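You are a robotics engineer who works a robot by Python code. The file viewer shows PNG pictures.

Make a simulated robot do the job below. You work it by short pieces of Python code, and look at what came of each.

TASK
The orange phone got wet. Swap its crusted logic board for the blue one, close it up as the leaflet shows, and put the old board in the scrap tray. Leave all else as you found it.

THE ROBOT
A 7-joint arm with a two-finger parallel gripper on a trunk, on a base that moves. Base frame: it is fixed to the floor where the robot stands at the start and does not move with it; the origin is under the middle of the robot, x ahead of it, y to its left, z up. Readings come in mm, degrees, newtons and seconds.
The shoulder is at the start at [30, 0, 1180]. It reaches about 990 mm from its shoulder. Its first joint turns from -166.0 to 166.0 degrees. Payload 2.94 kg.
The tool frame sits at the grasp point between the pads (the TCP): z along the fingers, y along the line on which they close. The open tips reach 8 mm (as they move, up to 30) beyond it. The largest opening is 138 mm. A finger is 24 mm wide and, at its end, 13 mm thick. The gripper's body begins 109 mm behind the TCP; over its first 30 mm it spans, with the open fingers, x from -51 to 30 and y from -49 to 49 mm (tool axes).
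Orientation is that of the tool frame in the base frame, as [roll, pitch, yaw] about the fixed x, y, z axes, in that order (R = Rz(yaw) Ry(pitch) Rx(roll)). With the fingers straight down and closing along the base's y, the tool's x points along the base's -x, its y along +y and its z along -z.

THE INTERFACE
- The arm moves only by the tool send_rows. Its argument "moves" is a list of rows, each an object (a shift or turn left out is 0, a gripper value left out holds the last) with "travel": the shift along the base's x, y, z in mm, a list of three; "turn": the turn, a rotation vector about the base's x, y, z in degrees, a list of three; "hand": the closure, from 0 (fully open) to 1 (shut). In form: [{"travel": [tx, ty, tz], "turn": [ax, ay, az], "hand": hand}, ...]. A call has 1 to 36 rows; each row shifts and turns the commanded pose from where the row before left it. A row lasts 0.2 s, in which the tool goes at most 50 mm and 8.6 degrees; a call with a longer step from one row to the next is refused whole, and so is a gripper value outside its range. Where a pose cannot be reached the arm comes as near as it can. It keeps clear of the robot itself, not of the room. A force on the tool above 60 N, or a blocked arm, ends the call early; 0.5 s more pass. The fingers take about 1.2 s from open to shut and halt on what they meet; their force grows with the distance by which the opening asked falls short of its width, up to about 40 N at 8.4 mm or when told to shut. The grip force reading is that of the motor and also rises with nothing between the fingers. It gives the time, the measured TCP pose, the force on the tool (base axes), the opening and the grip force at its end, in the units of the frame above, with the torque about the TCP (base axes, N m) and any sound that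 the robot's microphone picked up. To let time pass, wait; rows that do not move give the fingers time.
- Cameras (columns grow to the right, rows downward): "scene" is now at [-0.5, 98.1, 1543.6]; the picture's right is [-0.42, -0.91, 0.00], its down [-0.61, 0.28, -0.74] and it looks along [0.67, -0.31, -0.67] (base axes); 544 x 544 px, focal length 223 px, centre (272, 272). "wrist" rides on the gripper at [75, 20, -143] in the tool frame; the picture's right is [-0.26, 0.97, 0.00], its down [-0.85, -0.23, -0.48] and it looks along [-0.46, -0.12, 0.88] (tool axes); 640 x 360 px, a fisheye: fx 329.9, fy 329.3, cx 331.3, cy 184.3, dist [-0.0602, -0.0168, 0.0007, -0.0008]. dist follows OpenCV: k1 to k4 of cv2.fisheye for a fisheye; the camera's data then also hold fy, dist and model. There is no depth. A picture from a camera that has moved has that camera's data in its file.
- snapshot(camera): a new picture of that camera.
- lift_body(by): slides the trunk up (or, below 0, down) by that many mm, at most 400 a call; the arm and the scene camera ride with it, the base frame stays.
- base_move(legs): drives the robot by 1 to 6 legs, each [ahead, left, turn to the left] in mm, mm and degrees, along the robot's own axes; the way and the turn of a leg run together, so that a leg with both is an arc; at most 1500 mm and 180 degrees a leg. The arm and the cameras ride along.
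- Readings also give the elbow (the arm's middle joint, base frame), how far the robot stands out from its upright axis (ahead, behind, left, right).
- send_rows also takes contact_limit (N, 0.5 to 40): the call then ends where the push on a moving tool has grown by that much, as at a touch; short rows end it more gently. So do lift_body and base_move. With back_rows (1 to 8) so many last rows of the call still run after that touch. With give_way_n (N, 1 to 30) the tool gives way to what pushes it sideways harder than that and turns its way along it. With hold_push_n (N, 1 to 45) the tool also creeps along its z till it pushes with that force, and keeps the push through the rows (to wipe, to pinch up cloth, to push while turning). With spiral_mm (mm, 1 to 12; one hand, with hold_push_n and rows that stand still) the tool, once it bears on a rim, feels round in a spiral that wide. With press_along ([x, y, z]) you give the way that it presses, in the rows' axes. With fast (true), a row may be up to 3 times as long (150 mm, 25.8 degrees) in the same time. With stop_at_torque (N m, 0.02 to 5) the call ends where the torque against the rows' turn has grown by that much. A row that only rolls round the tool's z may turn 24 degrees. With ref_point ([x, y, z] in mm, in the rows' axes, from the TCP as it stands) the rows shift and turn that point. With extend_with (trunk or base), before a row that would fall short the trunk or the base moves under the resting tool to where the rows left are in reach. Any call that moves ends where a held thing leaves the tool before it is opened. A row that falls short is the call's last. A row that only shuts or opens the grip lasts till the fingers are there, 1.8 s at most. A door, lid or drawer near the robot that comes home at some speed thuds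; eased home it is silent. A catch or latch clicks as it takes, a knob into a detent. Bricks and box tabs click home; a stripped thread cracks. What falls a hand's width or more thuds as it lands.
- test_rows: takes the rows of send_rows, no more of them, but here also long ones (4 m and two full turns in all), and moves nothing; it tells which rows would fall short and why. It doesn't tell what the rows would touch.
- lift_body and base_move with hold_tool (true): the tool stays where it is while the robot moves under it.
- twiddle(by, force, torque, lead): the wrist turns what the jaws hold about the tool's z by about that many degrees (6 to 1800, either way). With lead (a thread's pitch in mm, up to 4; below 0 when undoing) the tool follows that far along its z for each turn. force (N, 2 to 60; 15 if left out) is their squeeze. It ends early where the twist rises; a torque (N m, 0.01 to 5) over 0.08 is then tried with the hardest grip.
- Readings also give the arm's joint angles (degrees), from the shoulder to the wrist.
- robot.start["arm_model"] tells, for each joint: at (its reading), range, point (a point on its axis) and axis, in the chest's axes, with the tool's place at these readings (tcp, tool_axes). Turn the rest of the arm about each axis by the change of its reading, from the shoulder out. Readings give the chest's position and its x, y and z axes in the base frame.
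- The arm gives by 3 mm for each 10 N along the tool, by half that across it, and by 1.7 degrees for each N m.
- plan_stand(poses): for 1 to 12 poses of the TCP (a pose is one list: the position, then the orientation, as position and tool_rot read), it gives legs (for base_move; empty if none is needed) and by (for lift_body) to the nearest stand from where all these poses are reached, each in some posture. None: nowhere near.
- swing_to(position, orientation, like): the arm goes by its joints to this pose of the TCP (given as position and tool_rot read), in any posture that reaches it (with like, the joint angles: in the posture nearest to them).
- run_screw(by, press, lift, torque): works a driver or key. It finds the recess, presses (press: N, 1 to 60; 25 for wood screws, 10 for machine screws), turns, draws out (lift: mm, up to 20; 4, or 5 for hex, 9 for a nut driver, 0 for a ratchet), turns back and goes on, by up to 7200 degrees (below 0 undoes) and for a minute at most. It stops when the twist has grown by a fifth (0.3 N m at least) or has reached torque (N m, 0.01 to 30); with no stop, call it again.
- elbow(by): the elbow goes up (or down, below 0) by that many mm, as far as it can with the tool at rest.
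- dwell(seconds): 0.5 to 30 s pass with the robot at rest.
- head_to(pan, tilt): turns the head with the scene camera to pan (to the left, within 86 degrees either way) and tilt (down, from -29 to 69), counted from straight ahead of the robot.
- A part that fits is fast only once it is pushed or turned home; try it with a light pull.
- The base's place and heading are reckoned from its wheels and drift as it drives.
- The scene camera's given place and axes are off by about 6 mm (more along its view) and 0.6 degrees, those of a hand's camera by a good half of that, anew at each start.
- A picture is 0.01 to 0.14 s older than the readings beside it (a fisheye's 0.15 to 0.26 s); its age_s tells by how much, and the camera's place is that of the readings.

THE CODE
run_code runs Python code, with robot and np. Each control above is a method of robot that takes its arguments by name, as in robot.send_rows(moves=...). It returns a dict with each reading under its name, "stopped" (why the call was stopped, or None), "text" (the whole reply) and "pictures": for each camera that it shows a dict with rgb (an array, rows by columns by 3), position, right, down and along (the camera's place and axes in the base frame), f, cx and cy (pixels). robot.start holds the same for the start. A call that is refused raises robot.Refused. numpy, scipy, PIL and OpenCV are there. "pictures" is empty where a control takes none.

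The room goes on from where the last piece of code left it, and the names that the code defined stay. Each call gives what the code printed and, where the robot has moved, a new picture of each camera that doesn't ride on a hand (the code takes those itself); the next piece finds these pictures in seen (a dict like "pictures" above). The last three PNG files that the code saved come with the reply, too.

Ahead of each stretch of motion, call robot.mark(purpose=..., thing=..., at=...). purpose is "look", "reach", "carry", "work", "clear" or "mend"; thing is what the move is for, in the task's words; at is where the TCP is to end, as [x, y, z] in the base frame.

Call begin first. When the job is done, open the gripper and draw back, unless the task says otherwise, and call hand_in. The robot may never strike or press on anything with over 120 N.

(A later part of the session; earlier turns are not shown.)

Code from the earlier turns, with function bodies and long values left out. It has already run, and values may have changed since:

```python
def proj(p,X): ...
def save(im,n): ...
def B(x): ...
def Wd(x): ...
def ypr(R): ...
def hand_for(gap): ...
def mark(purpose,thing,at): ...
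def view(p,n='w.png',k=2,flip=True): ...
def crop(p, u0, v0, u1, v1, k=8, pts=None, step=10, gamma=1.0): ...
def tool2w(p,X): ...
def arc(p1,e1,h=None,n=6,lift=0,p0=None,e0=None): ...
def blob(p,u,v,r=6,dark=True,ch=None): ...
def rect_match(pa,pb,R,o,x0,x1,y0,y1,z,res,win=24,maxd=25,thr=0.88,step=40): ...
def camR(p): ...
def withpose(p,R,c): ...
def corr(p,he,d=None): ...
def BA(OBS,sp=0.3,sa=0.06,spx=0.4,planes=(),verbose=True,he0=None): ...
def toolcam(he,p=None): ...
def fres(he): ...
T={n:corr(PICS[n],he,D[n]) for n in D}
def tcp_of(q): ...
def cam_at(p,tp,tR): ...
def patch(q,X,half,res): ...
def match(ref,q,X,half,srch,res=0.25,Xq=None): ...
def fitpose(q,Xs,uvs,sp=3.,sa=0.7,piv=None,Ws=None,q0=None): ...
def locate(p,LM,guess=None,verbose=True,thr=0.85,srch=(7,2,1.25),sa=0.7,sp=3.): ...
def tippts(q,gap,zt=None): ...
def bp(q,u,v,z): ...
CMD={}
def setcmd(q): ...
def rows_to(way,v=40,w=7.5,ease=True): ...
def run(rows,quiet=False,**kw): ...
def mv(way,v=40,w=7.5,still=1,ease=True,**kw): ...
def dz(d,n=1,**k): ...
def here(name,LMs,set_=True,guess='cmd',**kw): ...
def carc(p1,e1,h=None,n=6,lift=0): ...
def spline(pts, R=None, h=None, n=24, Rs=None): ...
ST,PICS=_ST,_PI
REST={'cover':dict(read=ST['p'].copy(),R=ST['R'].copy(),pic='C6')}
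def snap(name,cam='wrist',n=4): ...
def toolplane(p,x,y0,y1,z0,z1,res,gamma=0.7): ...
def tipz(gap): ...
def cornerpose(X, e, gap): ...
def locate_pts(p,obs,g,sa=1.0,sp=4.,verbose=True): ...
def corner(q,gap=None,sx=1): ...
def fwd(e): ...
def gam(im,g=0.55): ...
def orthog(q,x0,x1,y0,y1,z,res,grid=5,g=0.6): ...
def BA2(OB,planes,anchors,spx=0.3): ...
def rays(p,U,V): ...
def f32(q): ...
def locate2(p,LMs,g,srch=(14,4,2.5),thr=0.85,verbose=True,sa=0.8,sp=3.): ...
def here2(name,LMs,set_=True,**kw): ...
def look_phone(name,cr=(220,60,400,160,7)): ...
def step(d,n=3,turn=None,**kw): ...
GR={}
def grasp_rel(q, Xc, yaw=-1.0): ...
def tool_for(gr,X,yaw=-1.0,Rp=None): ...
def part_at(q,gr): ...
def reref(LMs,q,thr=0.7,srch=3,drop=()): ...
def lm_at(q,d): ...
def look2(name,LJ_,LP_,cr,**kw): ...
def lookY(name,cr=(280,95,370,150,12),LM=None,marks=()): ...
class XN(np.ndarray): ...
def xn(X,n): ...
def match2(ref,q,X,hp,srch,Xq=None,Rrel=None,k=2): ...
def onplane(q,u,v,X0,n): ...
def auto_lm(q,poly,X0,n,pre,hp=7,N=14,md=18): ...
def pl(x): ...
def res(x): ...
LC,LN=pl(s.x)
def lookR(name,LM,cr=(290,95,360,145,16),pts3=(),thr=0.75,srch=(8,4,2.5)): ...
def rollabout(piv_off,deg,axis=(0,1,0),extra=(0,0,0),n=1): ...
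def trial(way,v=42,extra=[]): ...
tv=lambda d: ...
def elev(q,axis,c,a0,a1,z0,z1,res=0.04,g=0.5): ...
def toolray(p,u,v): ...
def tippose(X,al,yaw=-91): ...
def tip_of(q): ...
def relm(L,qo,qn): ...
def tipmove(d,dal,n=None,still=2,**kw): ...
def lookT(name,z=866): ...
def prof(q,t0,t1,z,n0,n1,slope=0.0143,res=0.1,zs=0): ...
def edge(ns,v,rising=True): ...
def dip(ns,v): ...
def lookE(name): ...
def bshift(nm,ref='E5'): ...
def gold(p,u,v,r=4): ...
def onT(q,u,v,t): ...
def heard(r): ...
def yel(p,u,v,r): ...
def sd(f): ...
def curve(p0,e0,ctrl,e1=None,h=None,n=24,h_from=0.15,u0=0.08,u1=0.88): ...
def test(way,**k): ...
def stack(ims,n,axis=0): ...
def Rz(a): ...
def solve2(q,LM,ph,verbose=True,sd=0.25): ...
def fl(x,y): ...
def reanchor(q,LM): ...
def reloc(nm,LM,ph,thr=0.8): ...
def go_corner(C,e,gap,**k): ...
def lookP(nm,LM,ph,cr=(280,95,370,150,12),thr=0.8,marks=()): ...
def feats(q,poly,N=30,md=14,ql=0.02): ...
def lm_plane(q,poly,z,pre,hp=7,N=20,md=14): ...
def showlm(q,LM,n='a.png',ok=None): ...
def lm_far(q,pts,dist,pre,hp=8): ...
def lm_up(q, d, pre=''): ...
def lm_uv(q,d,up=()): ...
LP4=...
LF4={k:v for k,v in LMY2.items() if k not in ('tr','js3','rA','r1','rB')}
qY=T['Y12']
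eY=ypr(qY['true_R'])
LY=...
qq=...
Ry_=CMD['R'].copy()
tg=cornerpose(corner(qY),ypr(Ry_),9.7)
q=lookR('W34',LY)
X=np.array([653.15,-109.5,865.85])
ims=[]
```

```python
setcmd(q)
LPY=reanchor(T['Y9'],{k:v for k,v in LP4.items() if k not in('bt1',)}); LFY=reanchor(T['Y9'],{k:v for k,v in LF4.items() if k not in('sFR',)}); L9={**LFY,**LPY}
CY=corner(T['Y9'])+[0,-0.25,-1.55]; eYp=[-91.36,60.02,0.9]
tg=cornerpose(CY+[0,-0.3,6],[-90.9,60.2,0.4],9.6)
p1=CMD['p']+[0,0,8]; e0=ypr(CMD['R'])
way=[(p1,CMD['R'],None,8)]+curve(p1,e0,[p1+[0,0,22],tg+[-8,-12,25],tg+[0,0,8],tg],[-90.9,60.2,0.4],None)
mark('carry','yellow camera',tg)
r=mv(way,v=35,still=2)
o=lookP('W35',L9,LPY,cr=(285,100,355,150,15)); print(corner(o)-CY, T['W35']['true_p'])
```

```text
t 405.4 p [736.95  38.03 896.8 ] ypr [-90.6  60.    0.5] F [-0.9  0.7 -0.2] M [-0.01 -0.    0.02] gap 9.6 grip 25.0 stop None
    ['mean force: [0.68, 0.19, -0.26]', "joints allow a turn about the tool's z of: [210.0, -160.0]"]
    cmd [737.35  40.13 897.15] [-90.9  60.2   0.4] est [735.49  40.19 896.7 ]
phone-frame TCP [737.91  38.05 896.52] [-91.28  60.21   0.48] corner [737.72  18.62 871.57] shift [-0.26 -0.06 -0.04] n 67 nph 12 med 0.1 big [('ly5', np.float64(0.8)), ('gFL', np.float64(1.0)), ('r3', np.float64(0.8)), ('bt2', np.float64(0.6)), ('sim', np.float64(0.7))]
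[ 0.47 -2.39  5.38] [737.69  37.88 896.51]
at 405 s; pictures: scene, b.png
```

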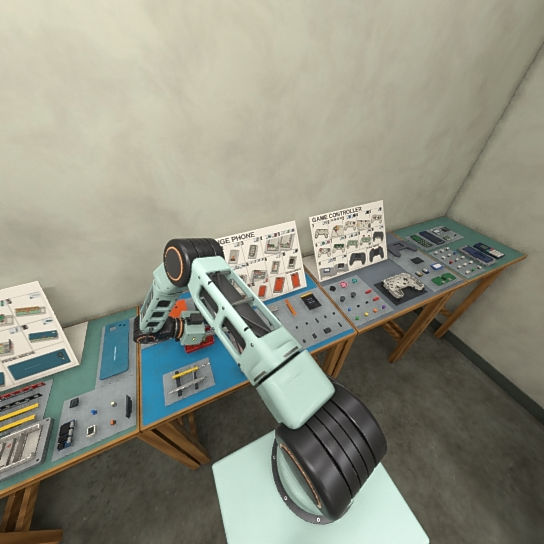

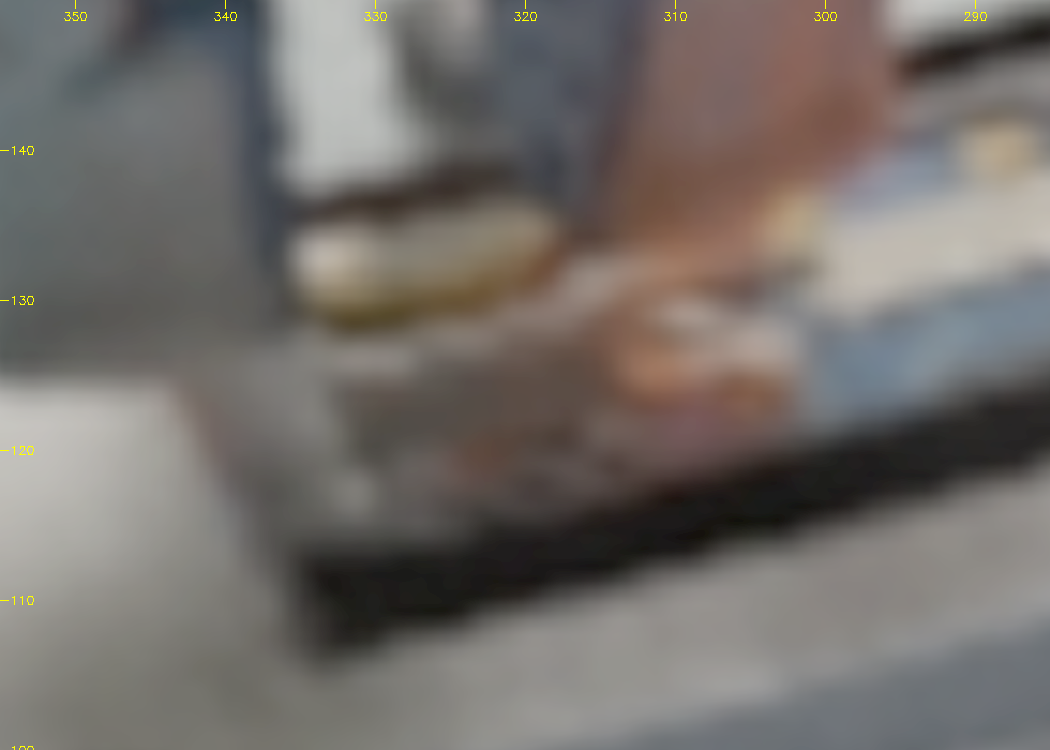

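```python
setcmd(o)
r=run([tv([-0.2,1.5,-0.2]),tv([-0.15,0.5,-1.2]),tv([0,0,-1.0]),{},{}],quiet=True); print(ST['f'],heard(r))
o=lookP('W36',L9,LPY,cr=(285,100,355,150,15)); print(corner(o)-CY, T['W36']['true_p'])
```

```text
[0.46 0.22 0.1 ] []
phone-frame TCP [737.84  40.86 894.82] [-91.26  60.11   0.79] corner [737.82  21.47 869.83] shift [-0.25 -0.07 -0.  ] n 68 nph 12 med 0.1 big [('ly5', np.float64(0.8)), ('r3', np.float64(0.5)), ('bayR', np.float64(0.5))]
[0.56 0.47 3.64] [737.61  40.74 894.81]
at 406 s; pictures: scene, b.png
```

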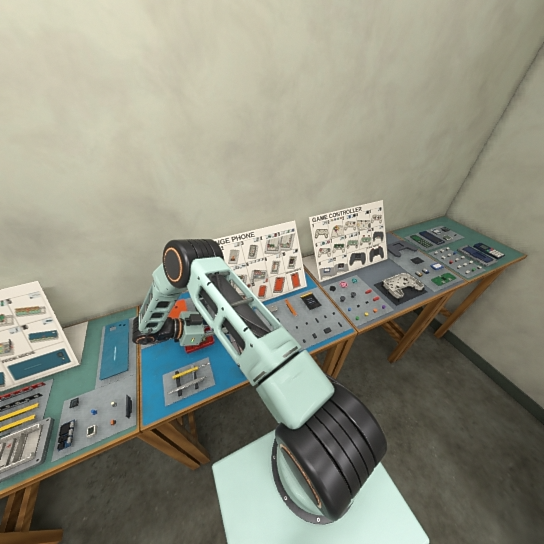

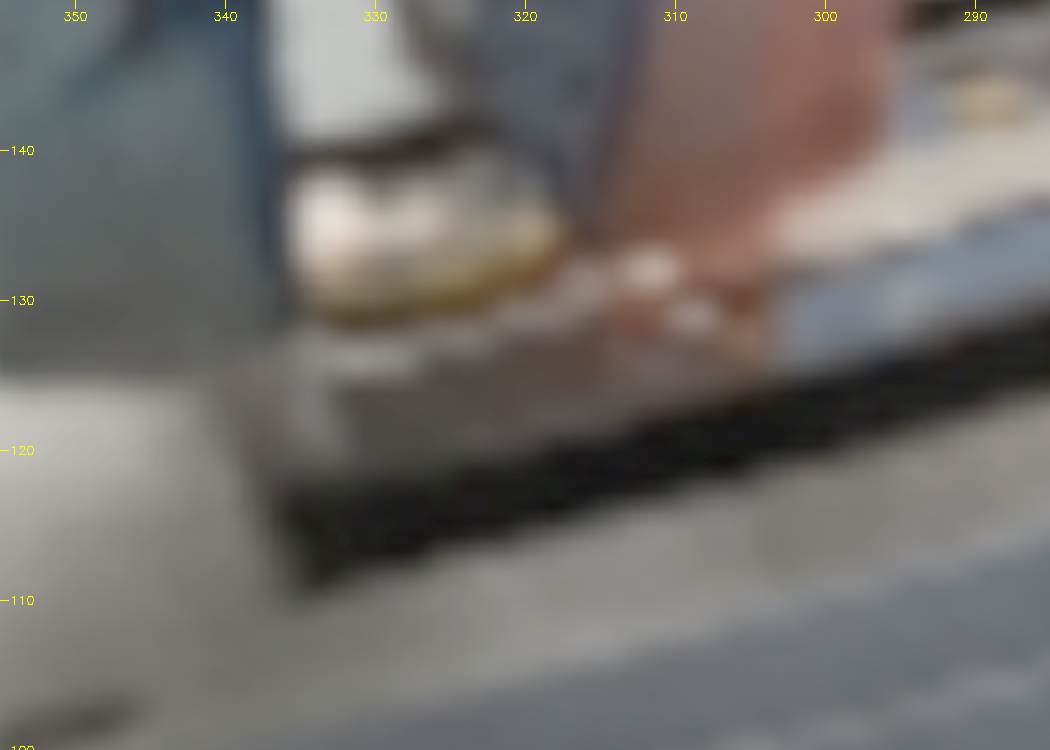

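```python
r=run([tv([-0.35,-0.1,-0.8]),tv([0,0,-0.7]),tv([0,0,-0.6]),{},{}],quiet=True); print(ST['f'],heard(r))
o=lookP('W37',L9,LPY,cr=(285,100,355,150,15)); print(corner(o)-CY, T['W37']['true_p'])
```

```text
[-0.32  0.02 -0.1 ] []
phone-frame TCP [737.78  40.54 892.62] [-91.33  60.11   0.75] corner [737.71  21.15 867.63] shift [-0.19 -0.22  0.09] n 66 nph 12 med 0.08 big [('sNL', np.float64(0.6))]
[0.46 0.15 1.44] [737.52  40.47 892.61]
at 408 s; pictures: scene, b.png
```

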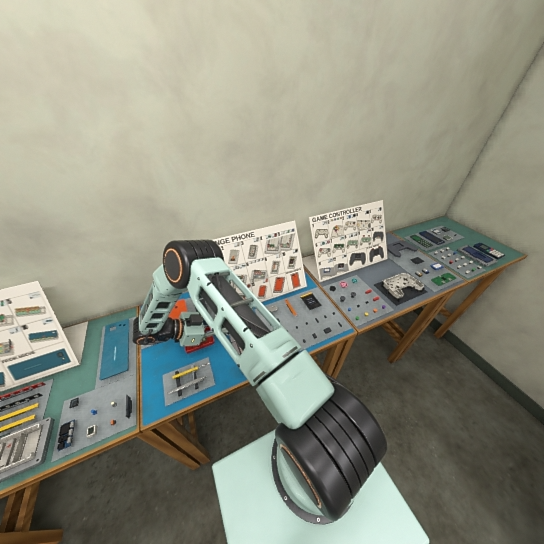

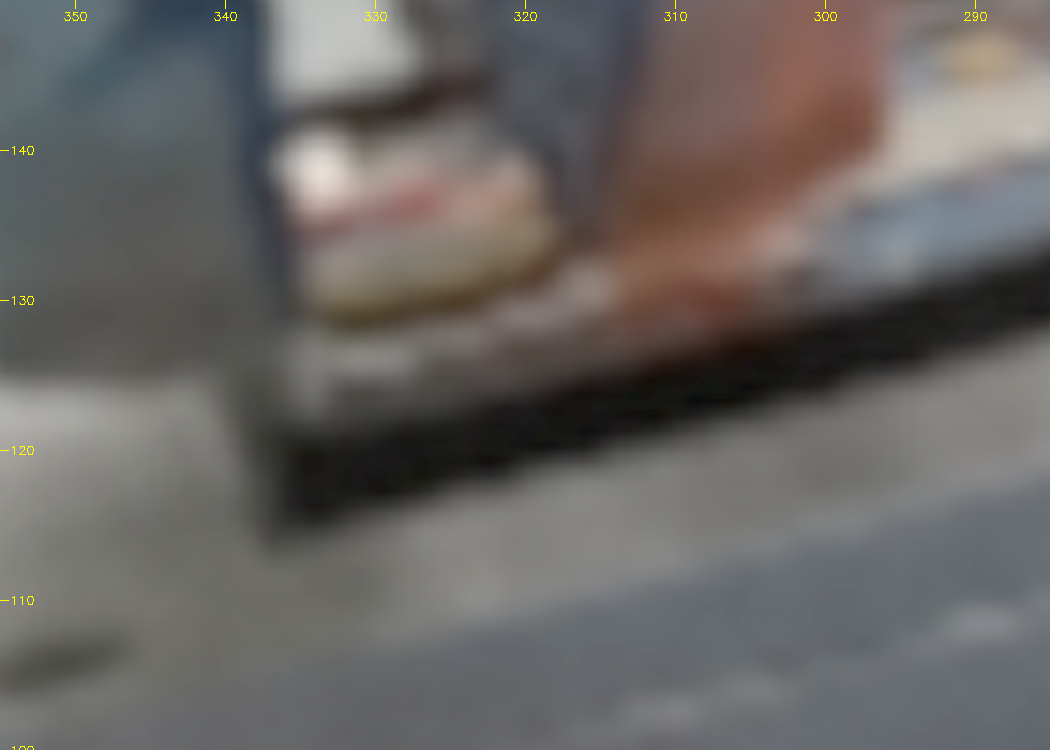

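```python
mark('work','yellow camera',CMD['p']+[0,0,-2.5])
f,h,r=step([-0.15,0.0,-2.5],n=3)
o=lookP('W38',L9,LPY,cr=(285,100,355,150,15)); print(corner(o)-CY, T['W38']['true_p'])
stack([crop(PICS[n],295,105,350,145,14,gamma=0.6) for n in ['Y6','W38']],'b.png')
```

```text
cmd [737.06  39.95 889.52] F [ 0.59 -0.57  2.38] M [-0.06 -0.04  0.05] gap 9.6 grip 25.1 ['heard: snap'] 
phone-frame TCP [737.3   40.47 891.73] [-91.46  60.21   0.84] corner [737.23  21.04 866.78] shift [-0.17  0.03  0.15] n 68 nph 12 med 0.08 big [('js4', np.float64(1.0)), ('bayL', np.float64(0.6))]
[-0.02  0.04  0.58] [737.05  40.64 891.73]
at 409 s; pictures: scene, b.png
```

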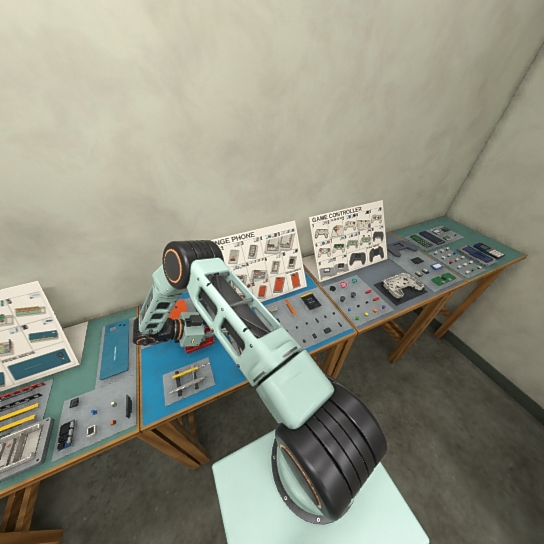

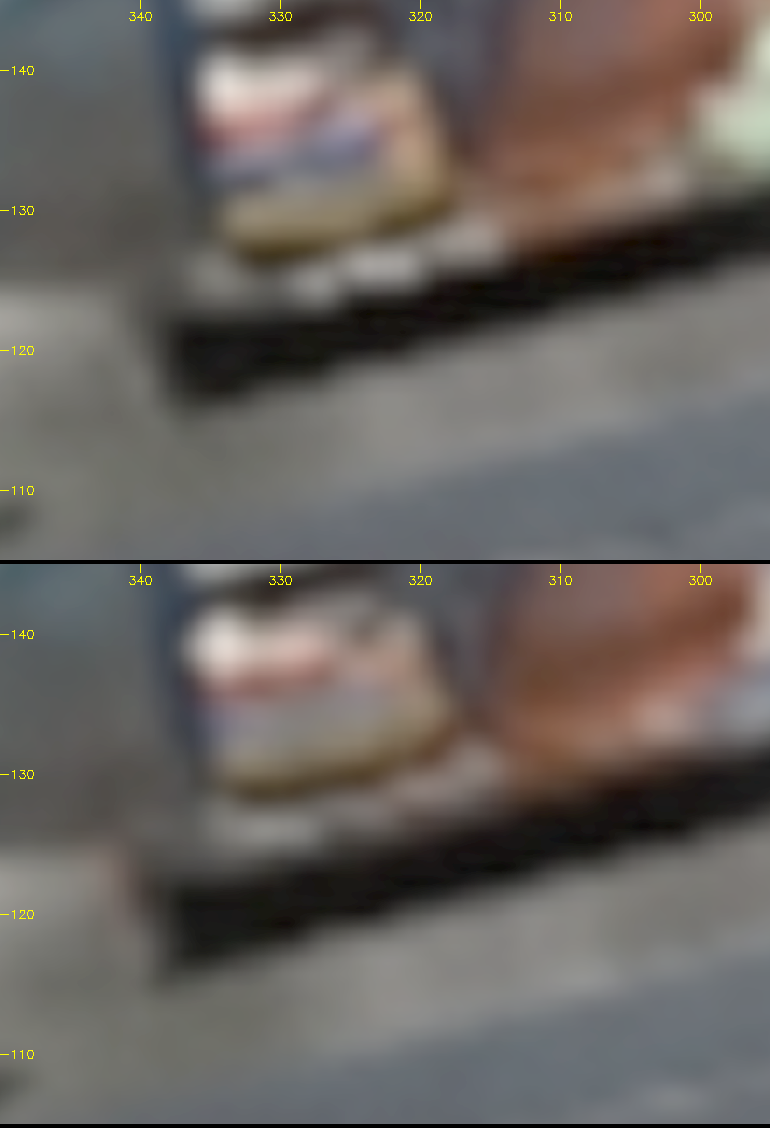

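```python
mark('clear','yellow camera',CMD['p']+[0,0,1.5])
r=run([tv([0,0,1.5]),{'hand':hand_for(13)},{}],quiet=True); print(r['finger_gap'],heard(r))
o=lookP('W39',L9,LPY,cr=(285,100,355,150,15)); print(corner(o)-CY, T['W39']['true_p'])
stack([crop(PICS[n],295,105,350,145,14,gamma=0.6) for n in ['Y5','W39']],'b.png')
```

```text
12.2 ['heard: pop']
phone-frame TCP [735.72  40.89 891.84] [-91.26  60.3    0.88] corner [735.74  21.24 866.82] shift [ 0.54  0.   -0.08] n 68 nph 12 med 0.11 big [('js4', np.float64(1.2)), ('sc', np.float64(0.8)), ('sNL', np.float64(0.5)), ('scrA', np.float64(0.8)), ('bt2', np.float64(1.1)), ('bayN', np.float64(0.7)), ('sim', np.float64(0.6))]
[-1.52  0.24  0.62] [736.25  40.97 891.88]
at 410 s; pictures: scene, b.png
```

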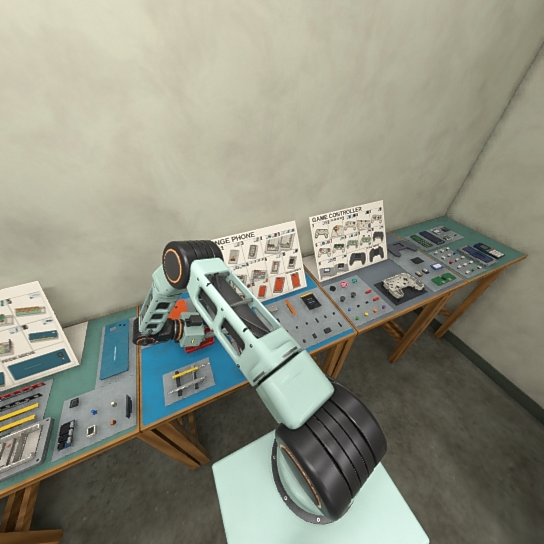

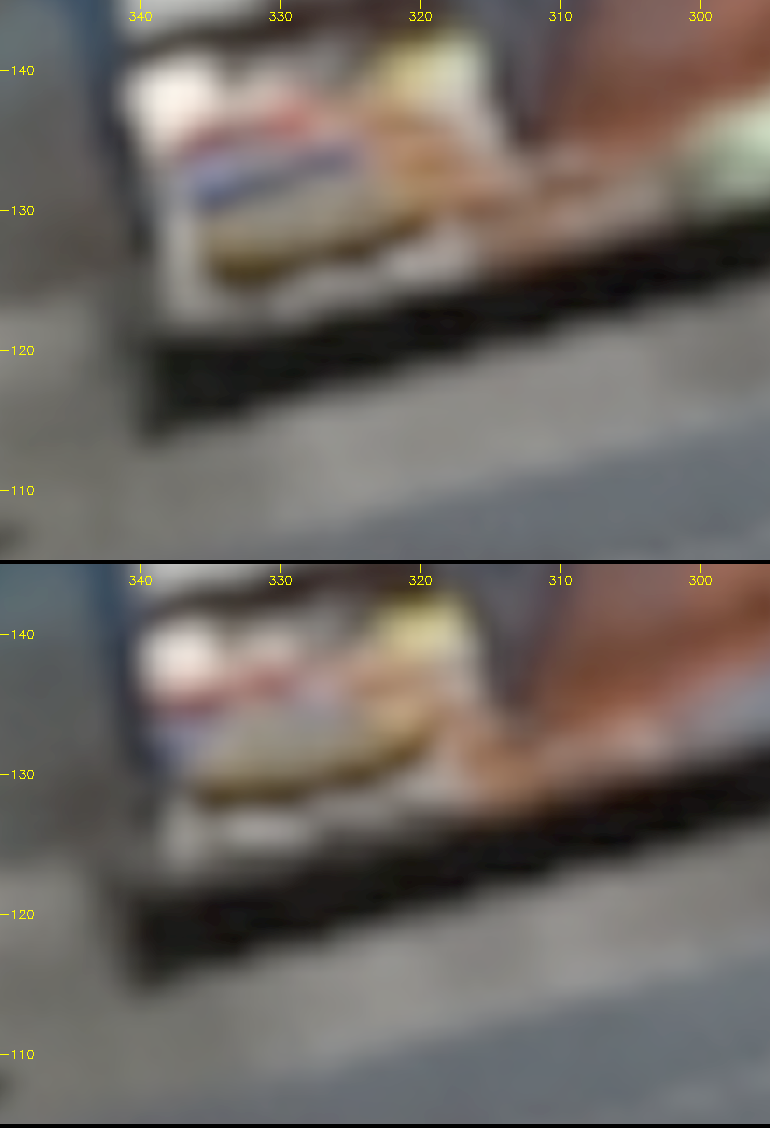

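```python
mark('mend','yellow camera',CMD['p']+[0,0,4.5])
r=run([tv([0,0,2.5]),tv([0,0.3,2.2]),{'hand':1.0},{}],quiet=True); print(r['finger_gap'],heard(r))
o=lookP('W40',L9,LPY,cr=(285,100,355,150,15)); print(corner(o), T['W40']['true_p'])
for n in ['Y1','Y2','Y3','Y4','Y8']: print(n,corner(T[n]),T[n]['gap'])
stack([crop(PICS[n],290,100,350,140,14,gamma=0.6) for n in ['Y8','W40']],'b.png')
```

```text
0.0 []
phone-frame TCP [737.06  41.39 896.91] [-91.46  60.18   0.91] corner [737.03  22.83 872.45] shift [0.11 0.18 0.08] n 65 nph 12 med 0.12 big [('ly5', np.float64(0.6)), ('sFL', np.float64(0.8)), ('gFL', np.float64(1.1)), ('r3', np.float64(0.9)), ('bayR', np.float64(0.9)), ('bt2', np.float64(0.9)), ('bt3', np.float64(0.5)), ('wh', np.float64(0.7)), ('bayN', np.float64(0.5))]
[737.03  22.83 872.45] [737.09  41.72 896.93]
Y1 [737.05  17.98 876.54] 16.5
Y2 [737.56  23.52 866.68] 16.7
Y3 [738.84  21.88 868.39] 13.6
Y4 [735.76  21.35 870.17] 13.6
Y8 [737.23  21.17 872.08] 14.8
at 411 s; pictures: scene, b.png
```

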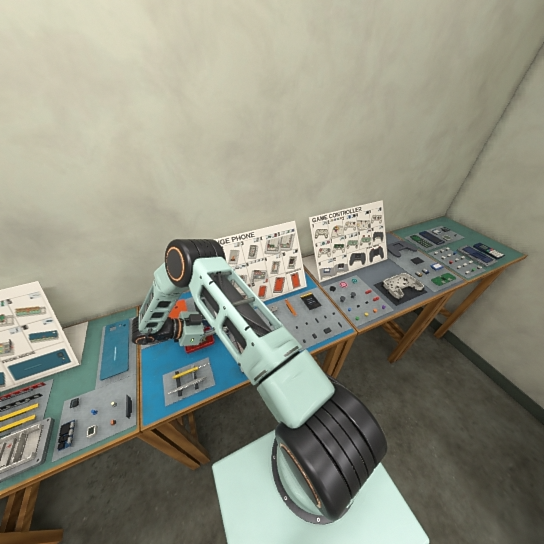

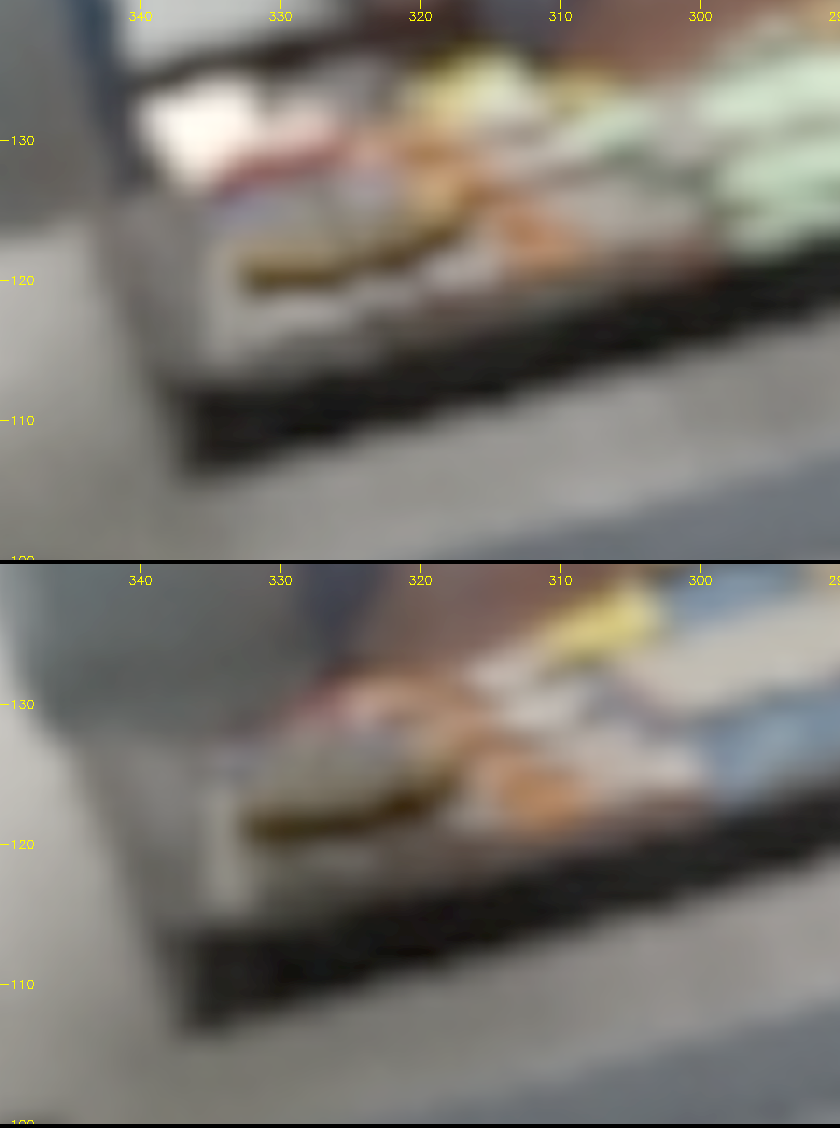

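```python
setcmd(o)
mark('mend','yellow camera',CMD['p']+[0,-0.9,-6.5])
r=run([tv([0,-0.9,-2.2]),tv([0,0,-1.5]),tv([0,0,-1.2]),tv([0,0,-1.0]),tv([0,0,-0.8]),{},{}]); print(heard(r))
o=lookP('W41',L9,LPY,cr=(285,100,355,150,15)); print(corner(o), T['W41']['true_p'])
stack([crop(PICS[n],290,105,350,145,14,gamma=0.6) for n in ['Y5','W41']],'b.png')
```

```text
t 412.7 p [737.15  40.46 892.3 ] ypr [-90.9  60.3   0.9] F [-0.77 -0.61  4.9 ] M [-0.09 -0.    0.  ] gap 0.0 grip 33.5 stop None
    ['mean force: [0.34, 0.41, 5.05]', "joints allow a turn about the tool's z of: [210.0, -160.0]", 'heard: snap']
    cmd [737.06  40.49 890.21] [-91.46  60.18   0.91] est [737.83  39.63 891.81]
['heard: snap']
phone-frame TCP [737.2   40.1  892.35] [-91.67  60.42   1.08] corner [737.19  21.44 867.96] shift [0.31 0.09 0.11] n 66 nph 12 med 0.1 big [('sFL', np.float64(0.8)), ('bt2', np.float64(1.1)), ('bayN', np.float64(0.6))]
[737.19  21.44 867.96] [737.4   40.36 892.37]
at 413 s; pictures: scene, b.png
```

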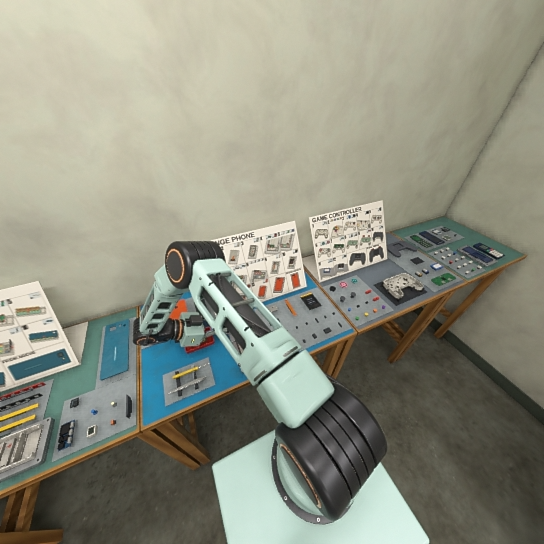

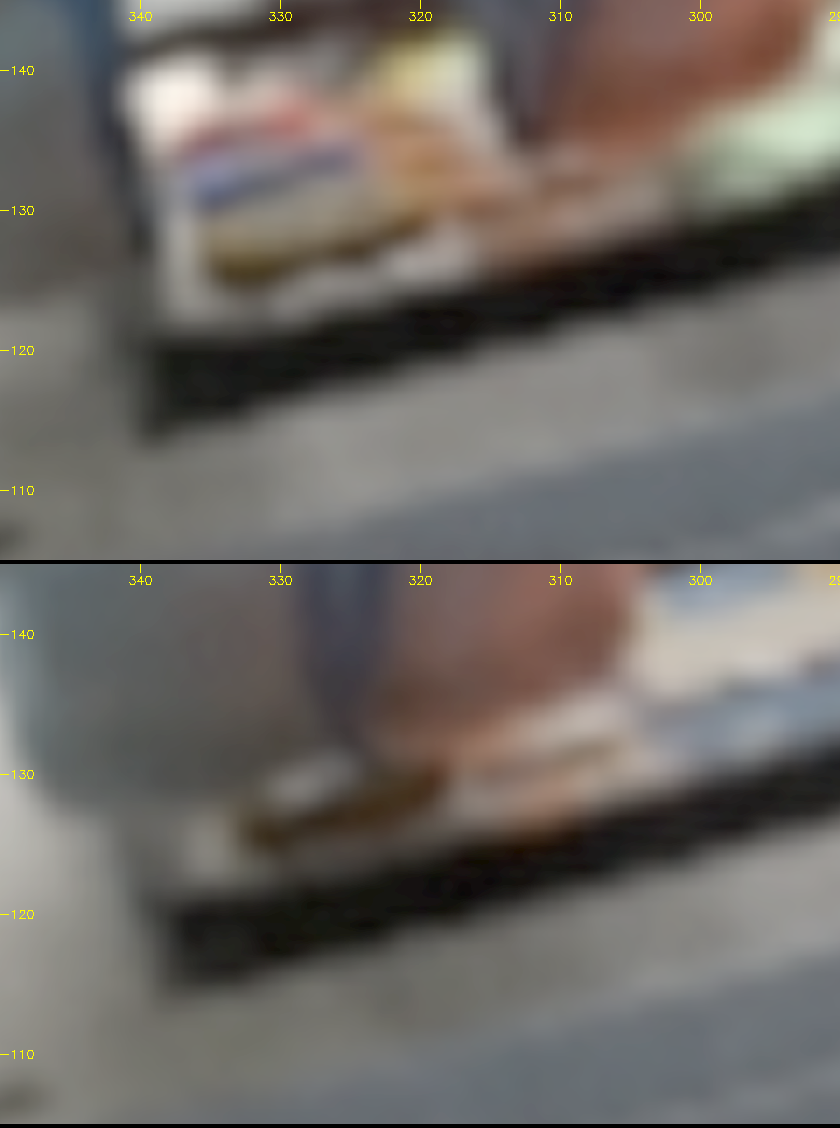

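```python
for nm in ['F1','F1p','F2','F2p','F3','F3p','F4','F4p','F5']:
    q=T[nm]; print(nm,q['true_p'],ypr(q['true_R']),corner(q),q['gap'],q['true_p']-q['tp'])
print(REST['flex'],GR['flex'],ypr(REST['flex']['R']),ypr(REST['flex']['cmdR']))
for n in ['F6','F7']: print(n,PICS[n]['tp'],ypr(PICS[n]['tR']),PICS[n]['gap'])
view(PICS['F4'],'a.png'); view(PICS['F6'],'b.png'); view(PICS['F7'],'c.png')
sd(grasp_rel); sd(tool_for); sd(part_at)
```

```text
F1 [679.58 -20.87 892.34] [-90.79  25.19  -0.01] [679.68 -13.48 879.85] 137.9 [1.05 0.   0.14]
F1p [679.99 -20.03 892.93] [-90.72  24.97  -0.05] [680.07 -12.6  880.48] 137.9 [1.45 0.84 0.73]
F2 [659.34  18.66 893.3 ] [-91.13  59.47   0.11] [659.14   6.45 872.17] 103.9 [ 0.26 -0.16  0.1 ]
F2p [659.89  18.52 893.27] [-91.15  59.89   0.3 ] [659.75   6.16 872.23] 103.9 [ 0.81 -0.3   0.07]
F3 [660.14  22.19 886.56] [-90.93  59.98  -0.12] [659.88   8.54 864.82] 98.4 [-0.01  0.72 -0.24]
F3p [660.84  21.55 886.75] [-90.82  59.85  -0.06] [660.62   7.95 864.97] 98.4 [ 0.69  0.08 -0.05]
F4 [660.13  22.35 898.1 ] [-90.91  59.99  -0.22] [659.82   8.7  876.36] 98.4 [-0.7  0.7 -1. ]
F4p [660.68  21.86 897.89] [-90.83  60.24  -0.08] [660.44   8.12 876.21] 98.4 [-0.15  0.22 -1.21]
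F5 [ 742.56 -205.54  885.46] [-90.6   60.18  -1.09] [ 741.99 -219.26  863.76] 98.4 [-0.79  1.64 -1.64]
{'read': array([ 745.96, -206.09,  884.2 ]), 'R': array([[ 0.01,  1.  , -0.  ],
       [ 0.5 , -0.  , -0.86],
       [-0.86,  0.  , -0.5 ]]), 'cmd': array([ 745.17, -204.45,  882.56]), 'cmdR': array([[ 0.01,  1.  , -0.01],
       [ 0.5 , -0.01, -0.87],
       [-0.87,  0.  , -0.5 ]]), 'pic': 'F6'} {'R': array([[-0.  ,  0.5 , -0.86],
       [ 1.  ,  0.  , -0.  ],
       [ 0.  , -0.86, -0.5 ]]), 'p': array([12.93, -0.24, 22.03])} [-90.6  59.8   0.4] [-91.11  60.08   0.48]
F6 [ 745.96 -206.09  884.2 ] [-90.6  59.8   0.4] 98.4
F7 [ 744.9  -207.19  896.3 ] [-90.6  59.8   0.2] 105.7
## grasp_rel dict + NULL q 'true_R' [] T Rz + NULL yaw CALL (@) q 'true_R' [] T np array + NULL|self Xc float CALL q 'true_p' [] (-) (@) ('R', 'p') CALL return_v
## tool_for Rp pop_jump:to L1 Rz + NULL yaw CALL jump_for:to L2 Rp gr 'R' [] T (@) =>R; np array + NULL|self X float CALL R, gr 'p' [] (@) (-) R build_tu return_v
## part_at q 'true_p' [] q 'true_R' [] gr 'p' [] (@) (+) Rot from_matrix + NULL|self q 'true_R' [] gr 'R' [] (@) CALL as_euler + NULL|self 'ZYX' True ('degrees',) CALL build_tu return_v
at 413 s; pictures: a.png, b.png, c.png
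```

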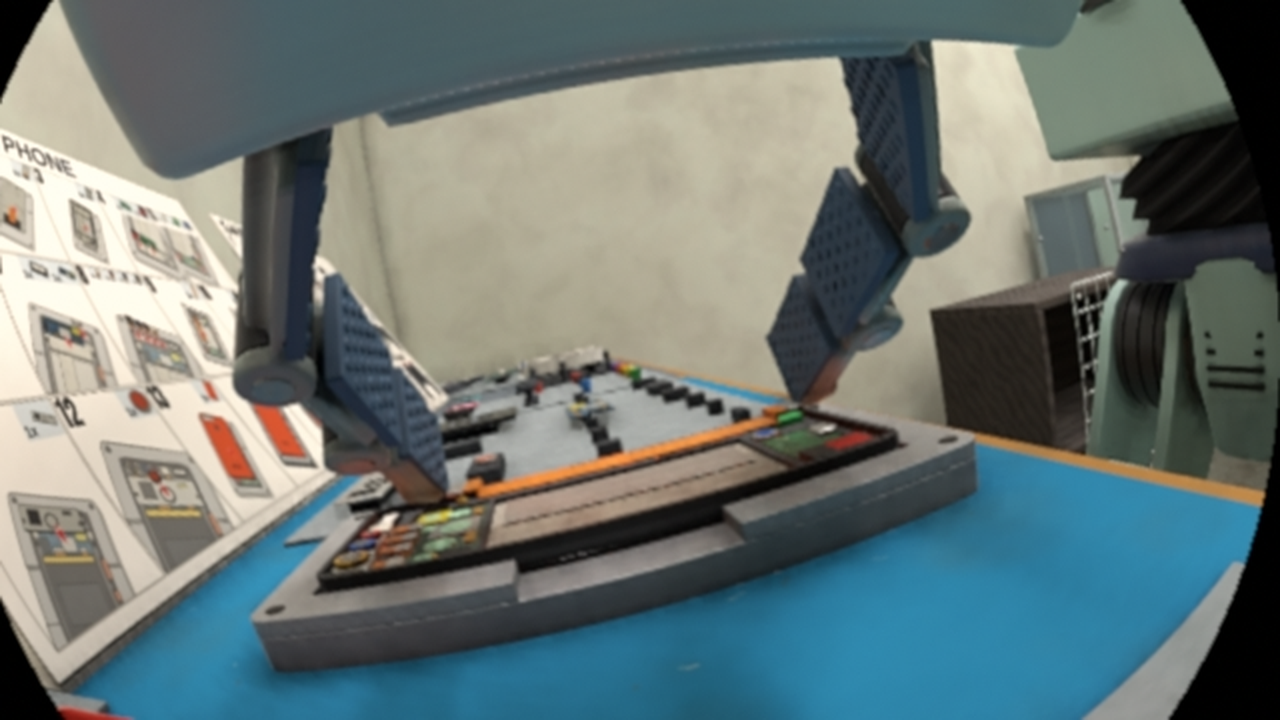

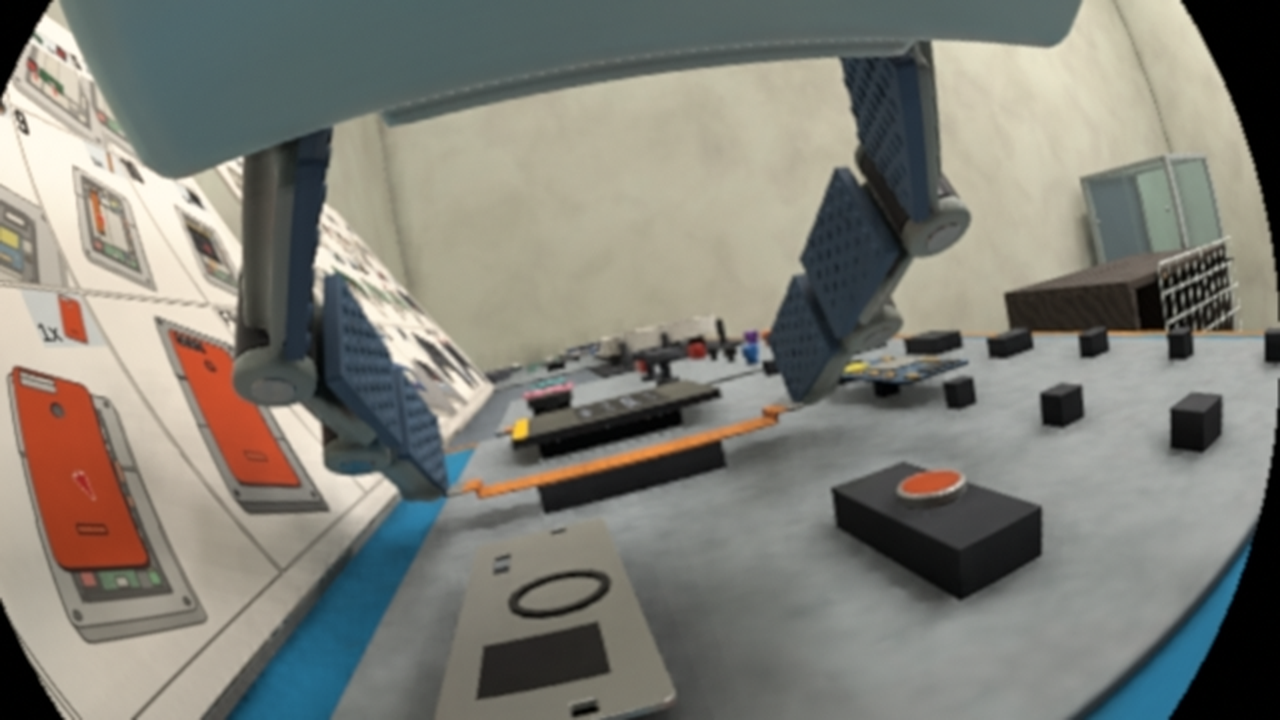

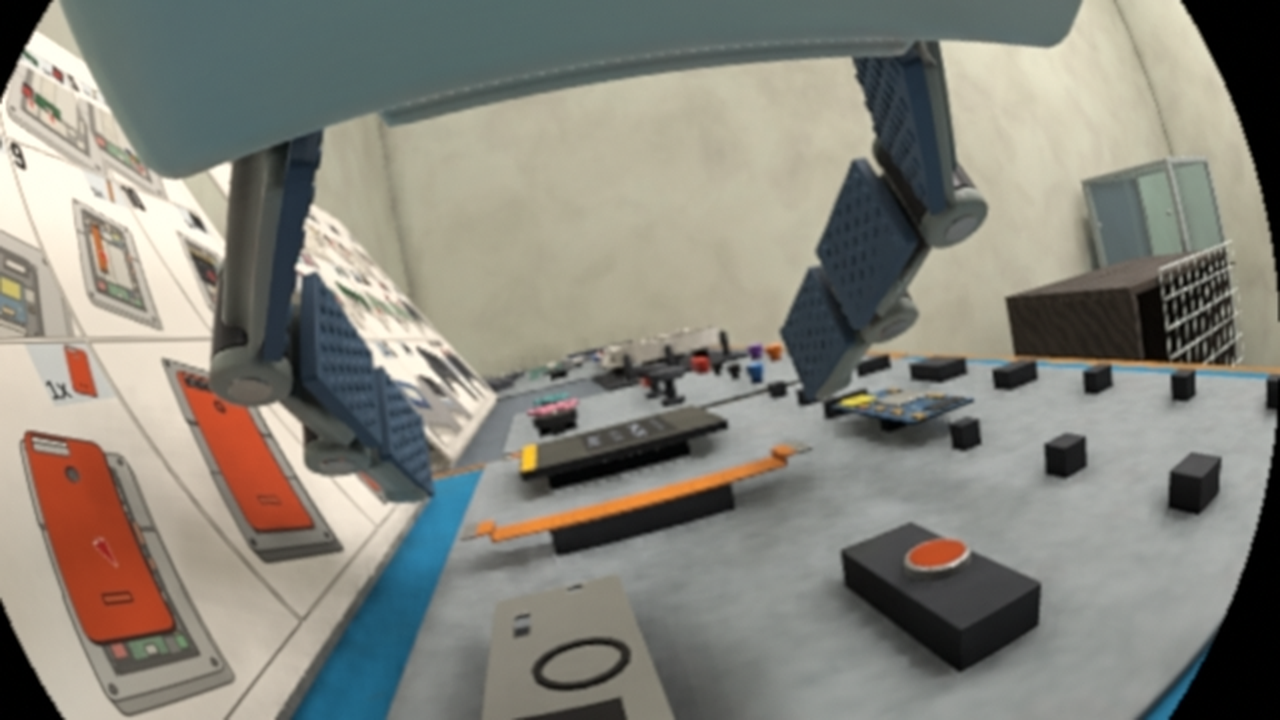

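```python
for nm in ['B1','B1p','B2','B3p','B4p','B7p','D1','E1','E1p','O1','O2','A14p','A15']:
    q=T[nm]; print(nm,q['true_p'],ypr(q['true_R']),q['gap'],B(q['position']))
x=orthog(T['B1p'],695,720,-3,22,865.4,0.05); print(type(x), [type(i) for i in x] if isinstance(x,tuple) else '')
sd(save); sd(orthog)
```

```text
B1 [684.67 -28.96 890.39] [-91.18  30.74  -0.44] 137.3 [705.02 101.95 979.88]
B1p [685.06 -27.99 890.97] [-91.18  30.63  -0.28] 137.3 [705.   102.79 980.73]
B2 [660.78  13.18 895.38] [-90.59  59.54  -0.13] 86.2 [679.29 171.25 910.58]
B3p [660.36  14.65 888.02] [-90.74  60.    -0.12] 86.2 [679.26 172.8  901.93]
B4p [660.98  14.17 888.54] [-91.06  60.16   0.25] 80.0 [679.81 172.35 902.07]
B7p [661.18  13.75 898.94] [-91.13  60.41   0.08] 80.0 [680.65 171.91 911.76]
D1 [714.88  52.16 910.15] [-91.1   -0.47  -0.27] 33.6 [ 733.37  117.75 1054.77]
E1 [710.52 -35.82 912.52] [-90.51  22.54  -0.35] 33.1 [ 728.99   81.25 1019.83]
E1p [709.87 -36.14 911.8 ] [-90.51  22.44  -0.22] 33.1 [ 728.03   80.74 1019.36]
O1 [712.24   2.57 905.55] [-0.63 -0.01  0.78] 89.7 [ 645.3    17.89 1049.92]
O2 [694.33 -37.8  891.54] [-88.44  49.43  -0.47] 137.7 [707.89 115.68 934.21]
A14p [716.77 -13.65 896.68] [-93.23  60.    -0.46] 25.1 [743.35 143.39 910.55]
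A15 [ 771.51 -144.18  889.43] [-92.93  59.7   -0.83] 25.1 [798.18  12.77 904.08]
<class 'numpy.ndarray'> 
## save Image fromarray + NULL|self im CALL save + NULL|self n CALL return_c:None
## orthog dict + NULL q CALL =>q2; gam + NULL q 'rgb' [] g CALL q2 'rgb' =>; ortho + NULL q2, x0 x1, y0 y1, z res RB grid ('grid',) CALL return_v
at 413 s; pictures: none, as the robot has not moved
```

```python
stack([orthog(T[n],692,722,-5,25,z,0.07) for n,z in [('B1p',865.4),('F1p',865.4),('O1',865.4)]],'a.png',1)
stack([orthog(T[n],600,630,-5,25,z,0.07) for n,z in [('B1p',865.4),('F1p',865.4),('E1p',864.3)]],'b.png',1)
stack([orthog(T[n],590,750,-40,40,z,0.16) for n,z in [('F1p',863.5),('E1p',862.6)]],'c.png',1)
```

```text
at 413 s; pictures: a.png, b.png, c.png
```

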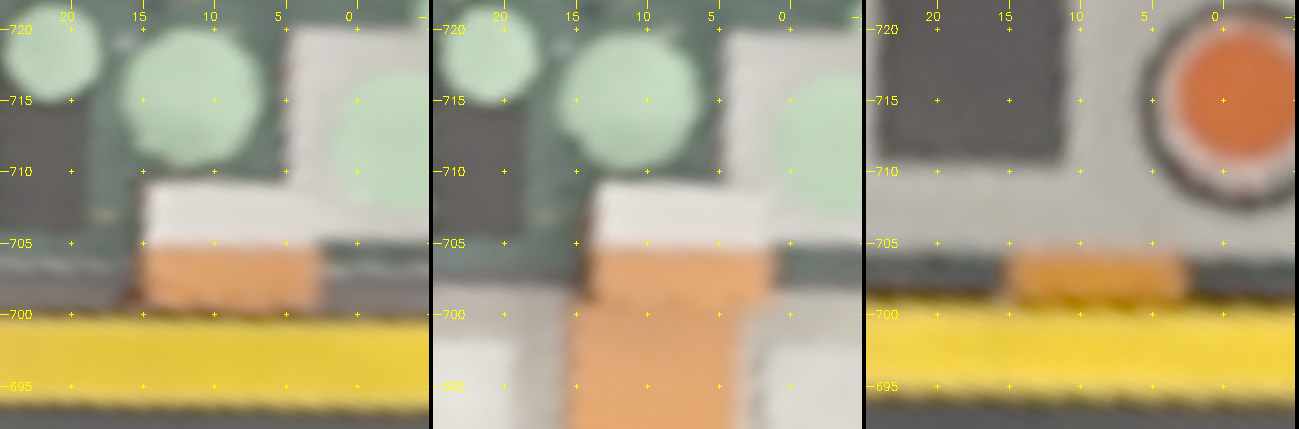

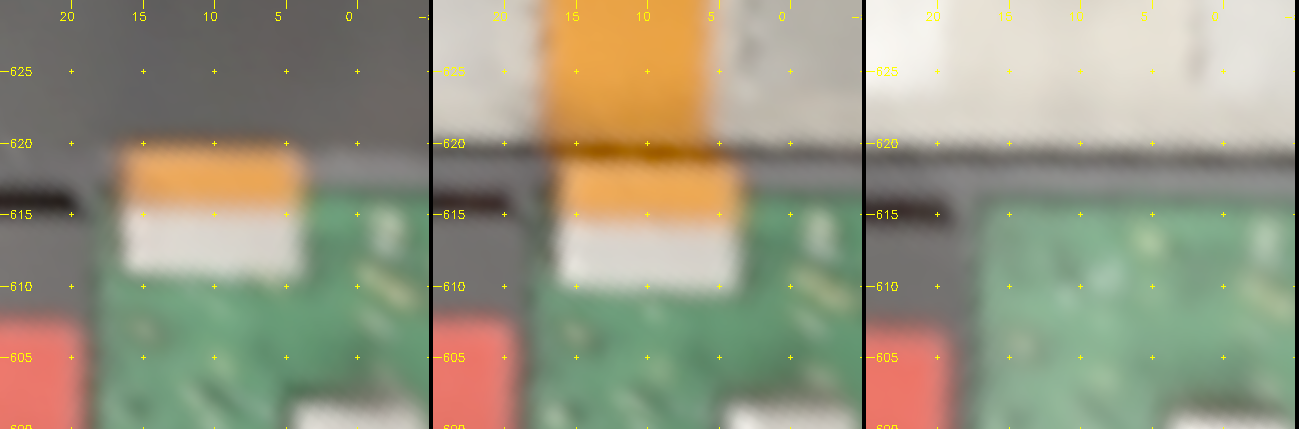

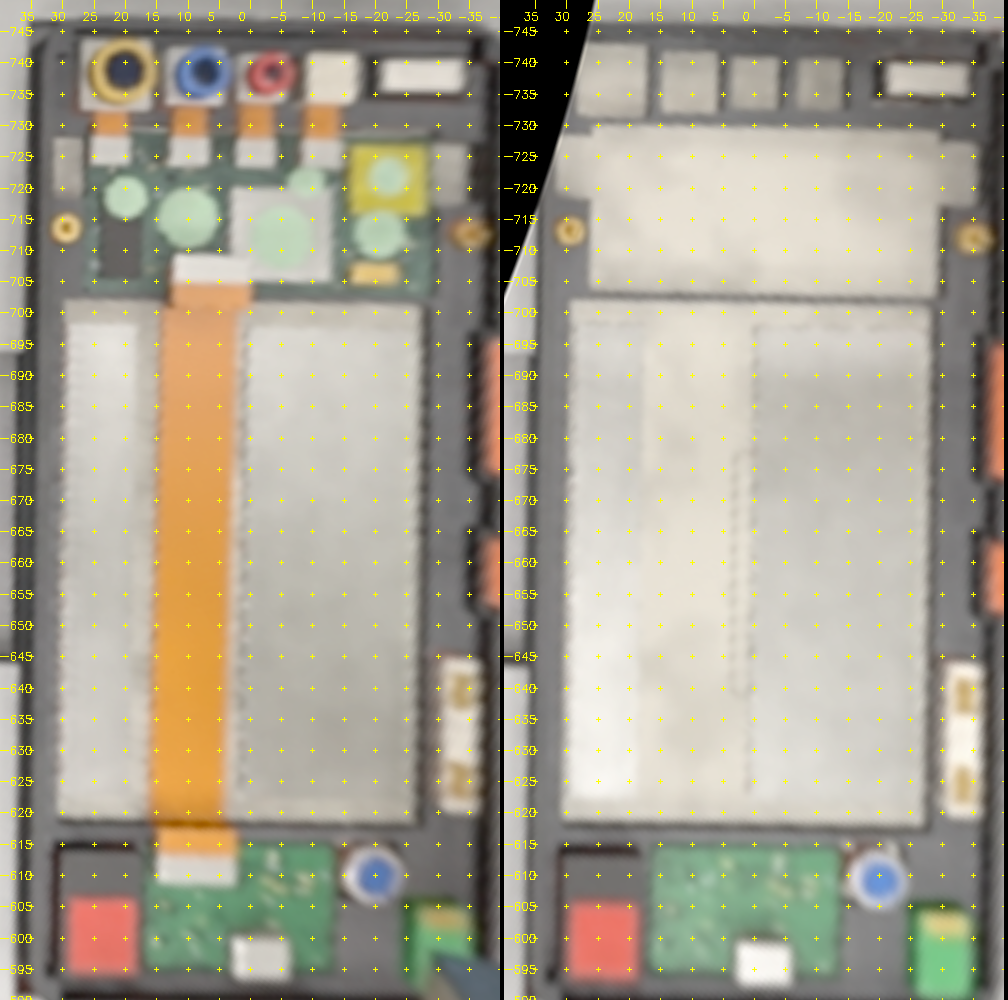

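```python
q5=T['F5']
def lmF(qq):
    return {**lm_up(qq,{'r1':((1196,420),855.5,17),'r2':((1062,405),855.5,14),'r3':((959,392),855.5,11),'r4':((1094,342),855.5,9),'r5':((1010,343),855.5,10),
  'sn':((932,487),862,18),'sr':((962,585),852,9),'sr2':((1036,512),859.8,8),'sr3':((838,492),859.8,8),'fl':((548,500),853,8),'fr':((720,460),853,8),'by':((522,432),862,8),'br':((712,394),862,7)}),
  **lm_at(qq,{'ring':(fl(560,594),862,18),'p1':(fl(502,563),862,8),'p2':(fl(586,708),862,5),'p3':(fl(598,628),862,7),'p4':(fl(482,693),862,7),'p5':(fl(670,697),862,7)}),
  **auto_lm(qq,[(15,130),(140,185),(225,250),(225,400),(320,480),(330,520),(120,660),(15,560)],LC,LN,'g',N=18),
  **lm_far(qq,[(1008,295),(1083,180),(1168,158),(1162,258),(1135,287)],2200,'f')}
g=cam_at(PICS['F6'],PICS['F6']['tp']+(q5['true_p']-q5['tp']),q5['true_R']@q5['tR'].T@PICS['F6']['tR'])
g=dict(g); g['true_p']=PICS['F6']['tp']+(q5['true_p']-q5['tp']); g['true_R']=q5['true_R']@q5['tR'].T@PICS['F6']['tR']
LF=lmF(g)
# tie F6 to F5's located pose
LF5=reanchor(q5,LF)
a=locate2(dict(PICS['F5']),LF,q5,thr=0.8,srch=(8,4,2.5)); print(a['true_p']-q5['true_p'],ypr(a['true_R'])-ypr(q5['true_R']))
T['F6']=locate2(dict(PICS['F6']),LF,g,thr=0.8,srch=(4,2.5))
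g7=cam_at(PICS['F7'],PICS['F7']['tp']+(q5['true_p']-q5['tp']),q5['true_R']@q5['tR'].T@PICS['F7']['tR'])
T['F7']=locate2(dict(PICS['F7']),LF,g7,thr=0.8,srch=(8,4,2.5))
qF=T['F6']; eF=ypr(qF['true_R'])
tg=qF['true_p']+[0,0,9]
p1=CMD['p']+[0,0,9]; e0=ypr(CMD['R'])
way=[(p1,CMD['R'],None,9)]+curve(p1,e0,[p1+[0,0,12],tg+[-6,25,16],tg],eF,hand_for(105),h_from=0.05)
mark('reach','flex cable',tg)
r=mv(way,v=30,still=2)
q=lookR('W42',LF)
print(q['true_p']-qF['true_p'],ypr(q['true_R'])-eF)
view(PICS['W42'],'w.png')
```

```text
true [ 743.64 -205.73  885.48] [-90.55  60.21  -1.28] corner [ 743.   -219.46  863.79] | -read [ 0.29  1.45 -1.62] | n 37 med 0.1 bad [] sd [0.03 0.05 0.04]
[ 1.07 -0.19  0.02] [ 0.05  0.02 -0.19]
true [ 745.17 -204.46  882.56] [-90.6   60.18  -1.09] corner [ 744.6  -218.17  860.86] | -read [-0.79  1.63 -1.64] | n 42 med 0.01 bad [] sd [0.03 0.04 0.03]
true [ 745.46 -204.5   894.77] [-90.29  60.18  -1.37] corner [ 744.91 -216.52  874.05] | -read [ 0.56  2.69 -1.53] | n 36 med 0.26 bad ['sr2', 'ring', 'p1', 'p3'] sd [0.04 0.06 0.05]
t 415.4 p [ 747.3  -206.88  891.6 ] ypr [-89.6  59.9  -1.5] F [-0.53 -0.76 -0.6 ] M [-0.04 -0.    0.05] gap 105.5 grip 0.0 stop None
    ['mean force: [0.3, -0.55, -0.76]', "joints allow a turn about the tool's z of: [190.0, -150.0]"]
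    cmd [ 745.17 -204.46  891.56] [-90.6   60.18  -1.09] est [ 747.98 -207.71  891.11]
true [ 746.14 -203.05  890.05] [-89.55  60.3   -3.05] corner [ 745.13 -215.15  869.34] | -read [-1.16  3.84 -1.55] | n 37 med 0.16 bad [] sd [0.04 0.05 0.04]
[0.96 1.41 7.49] [ 1.04  0.12 -1.96]
at 415 s; pictures: scene, b.png, w.png
```

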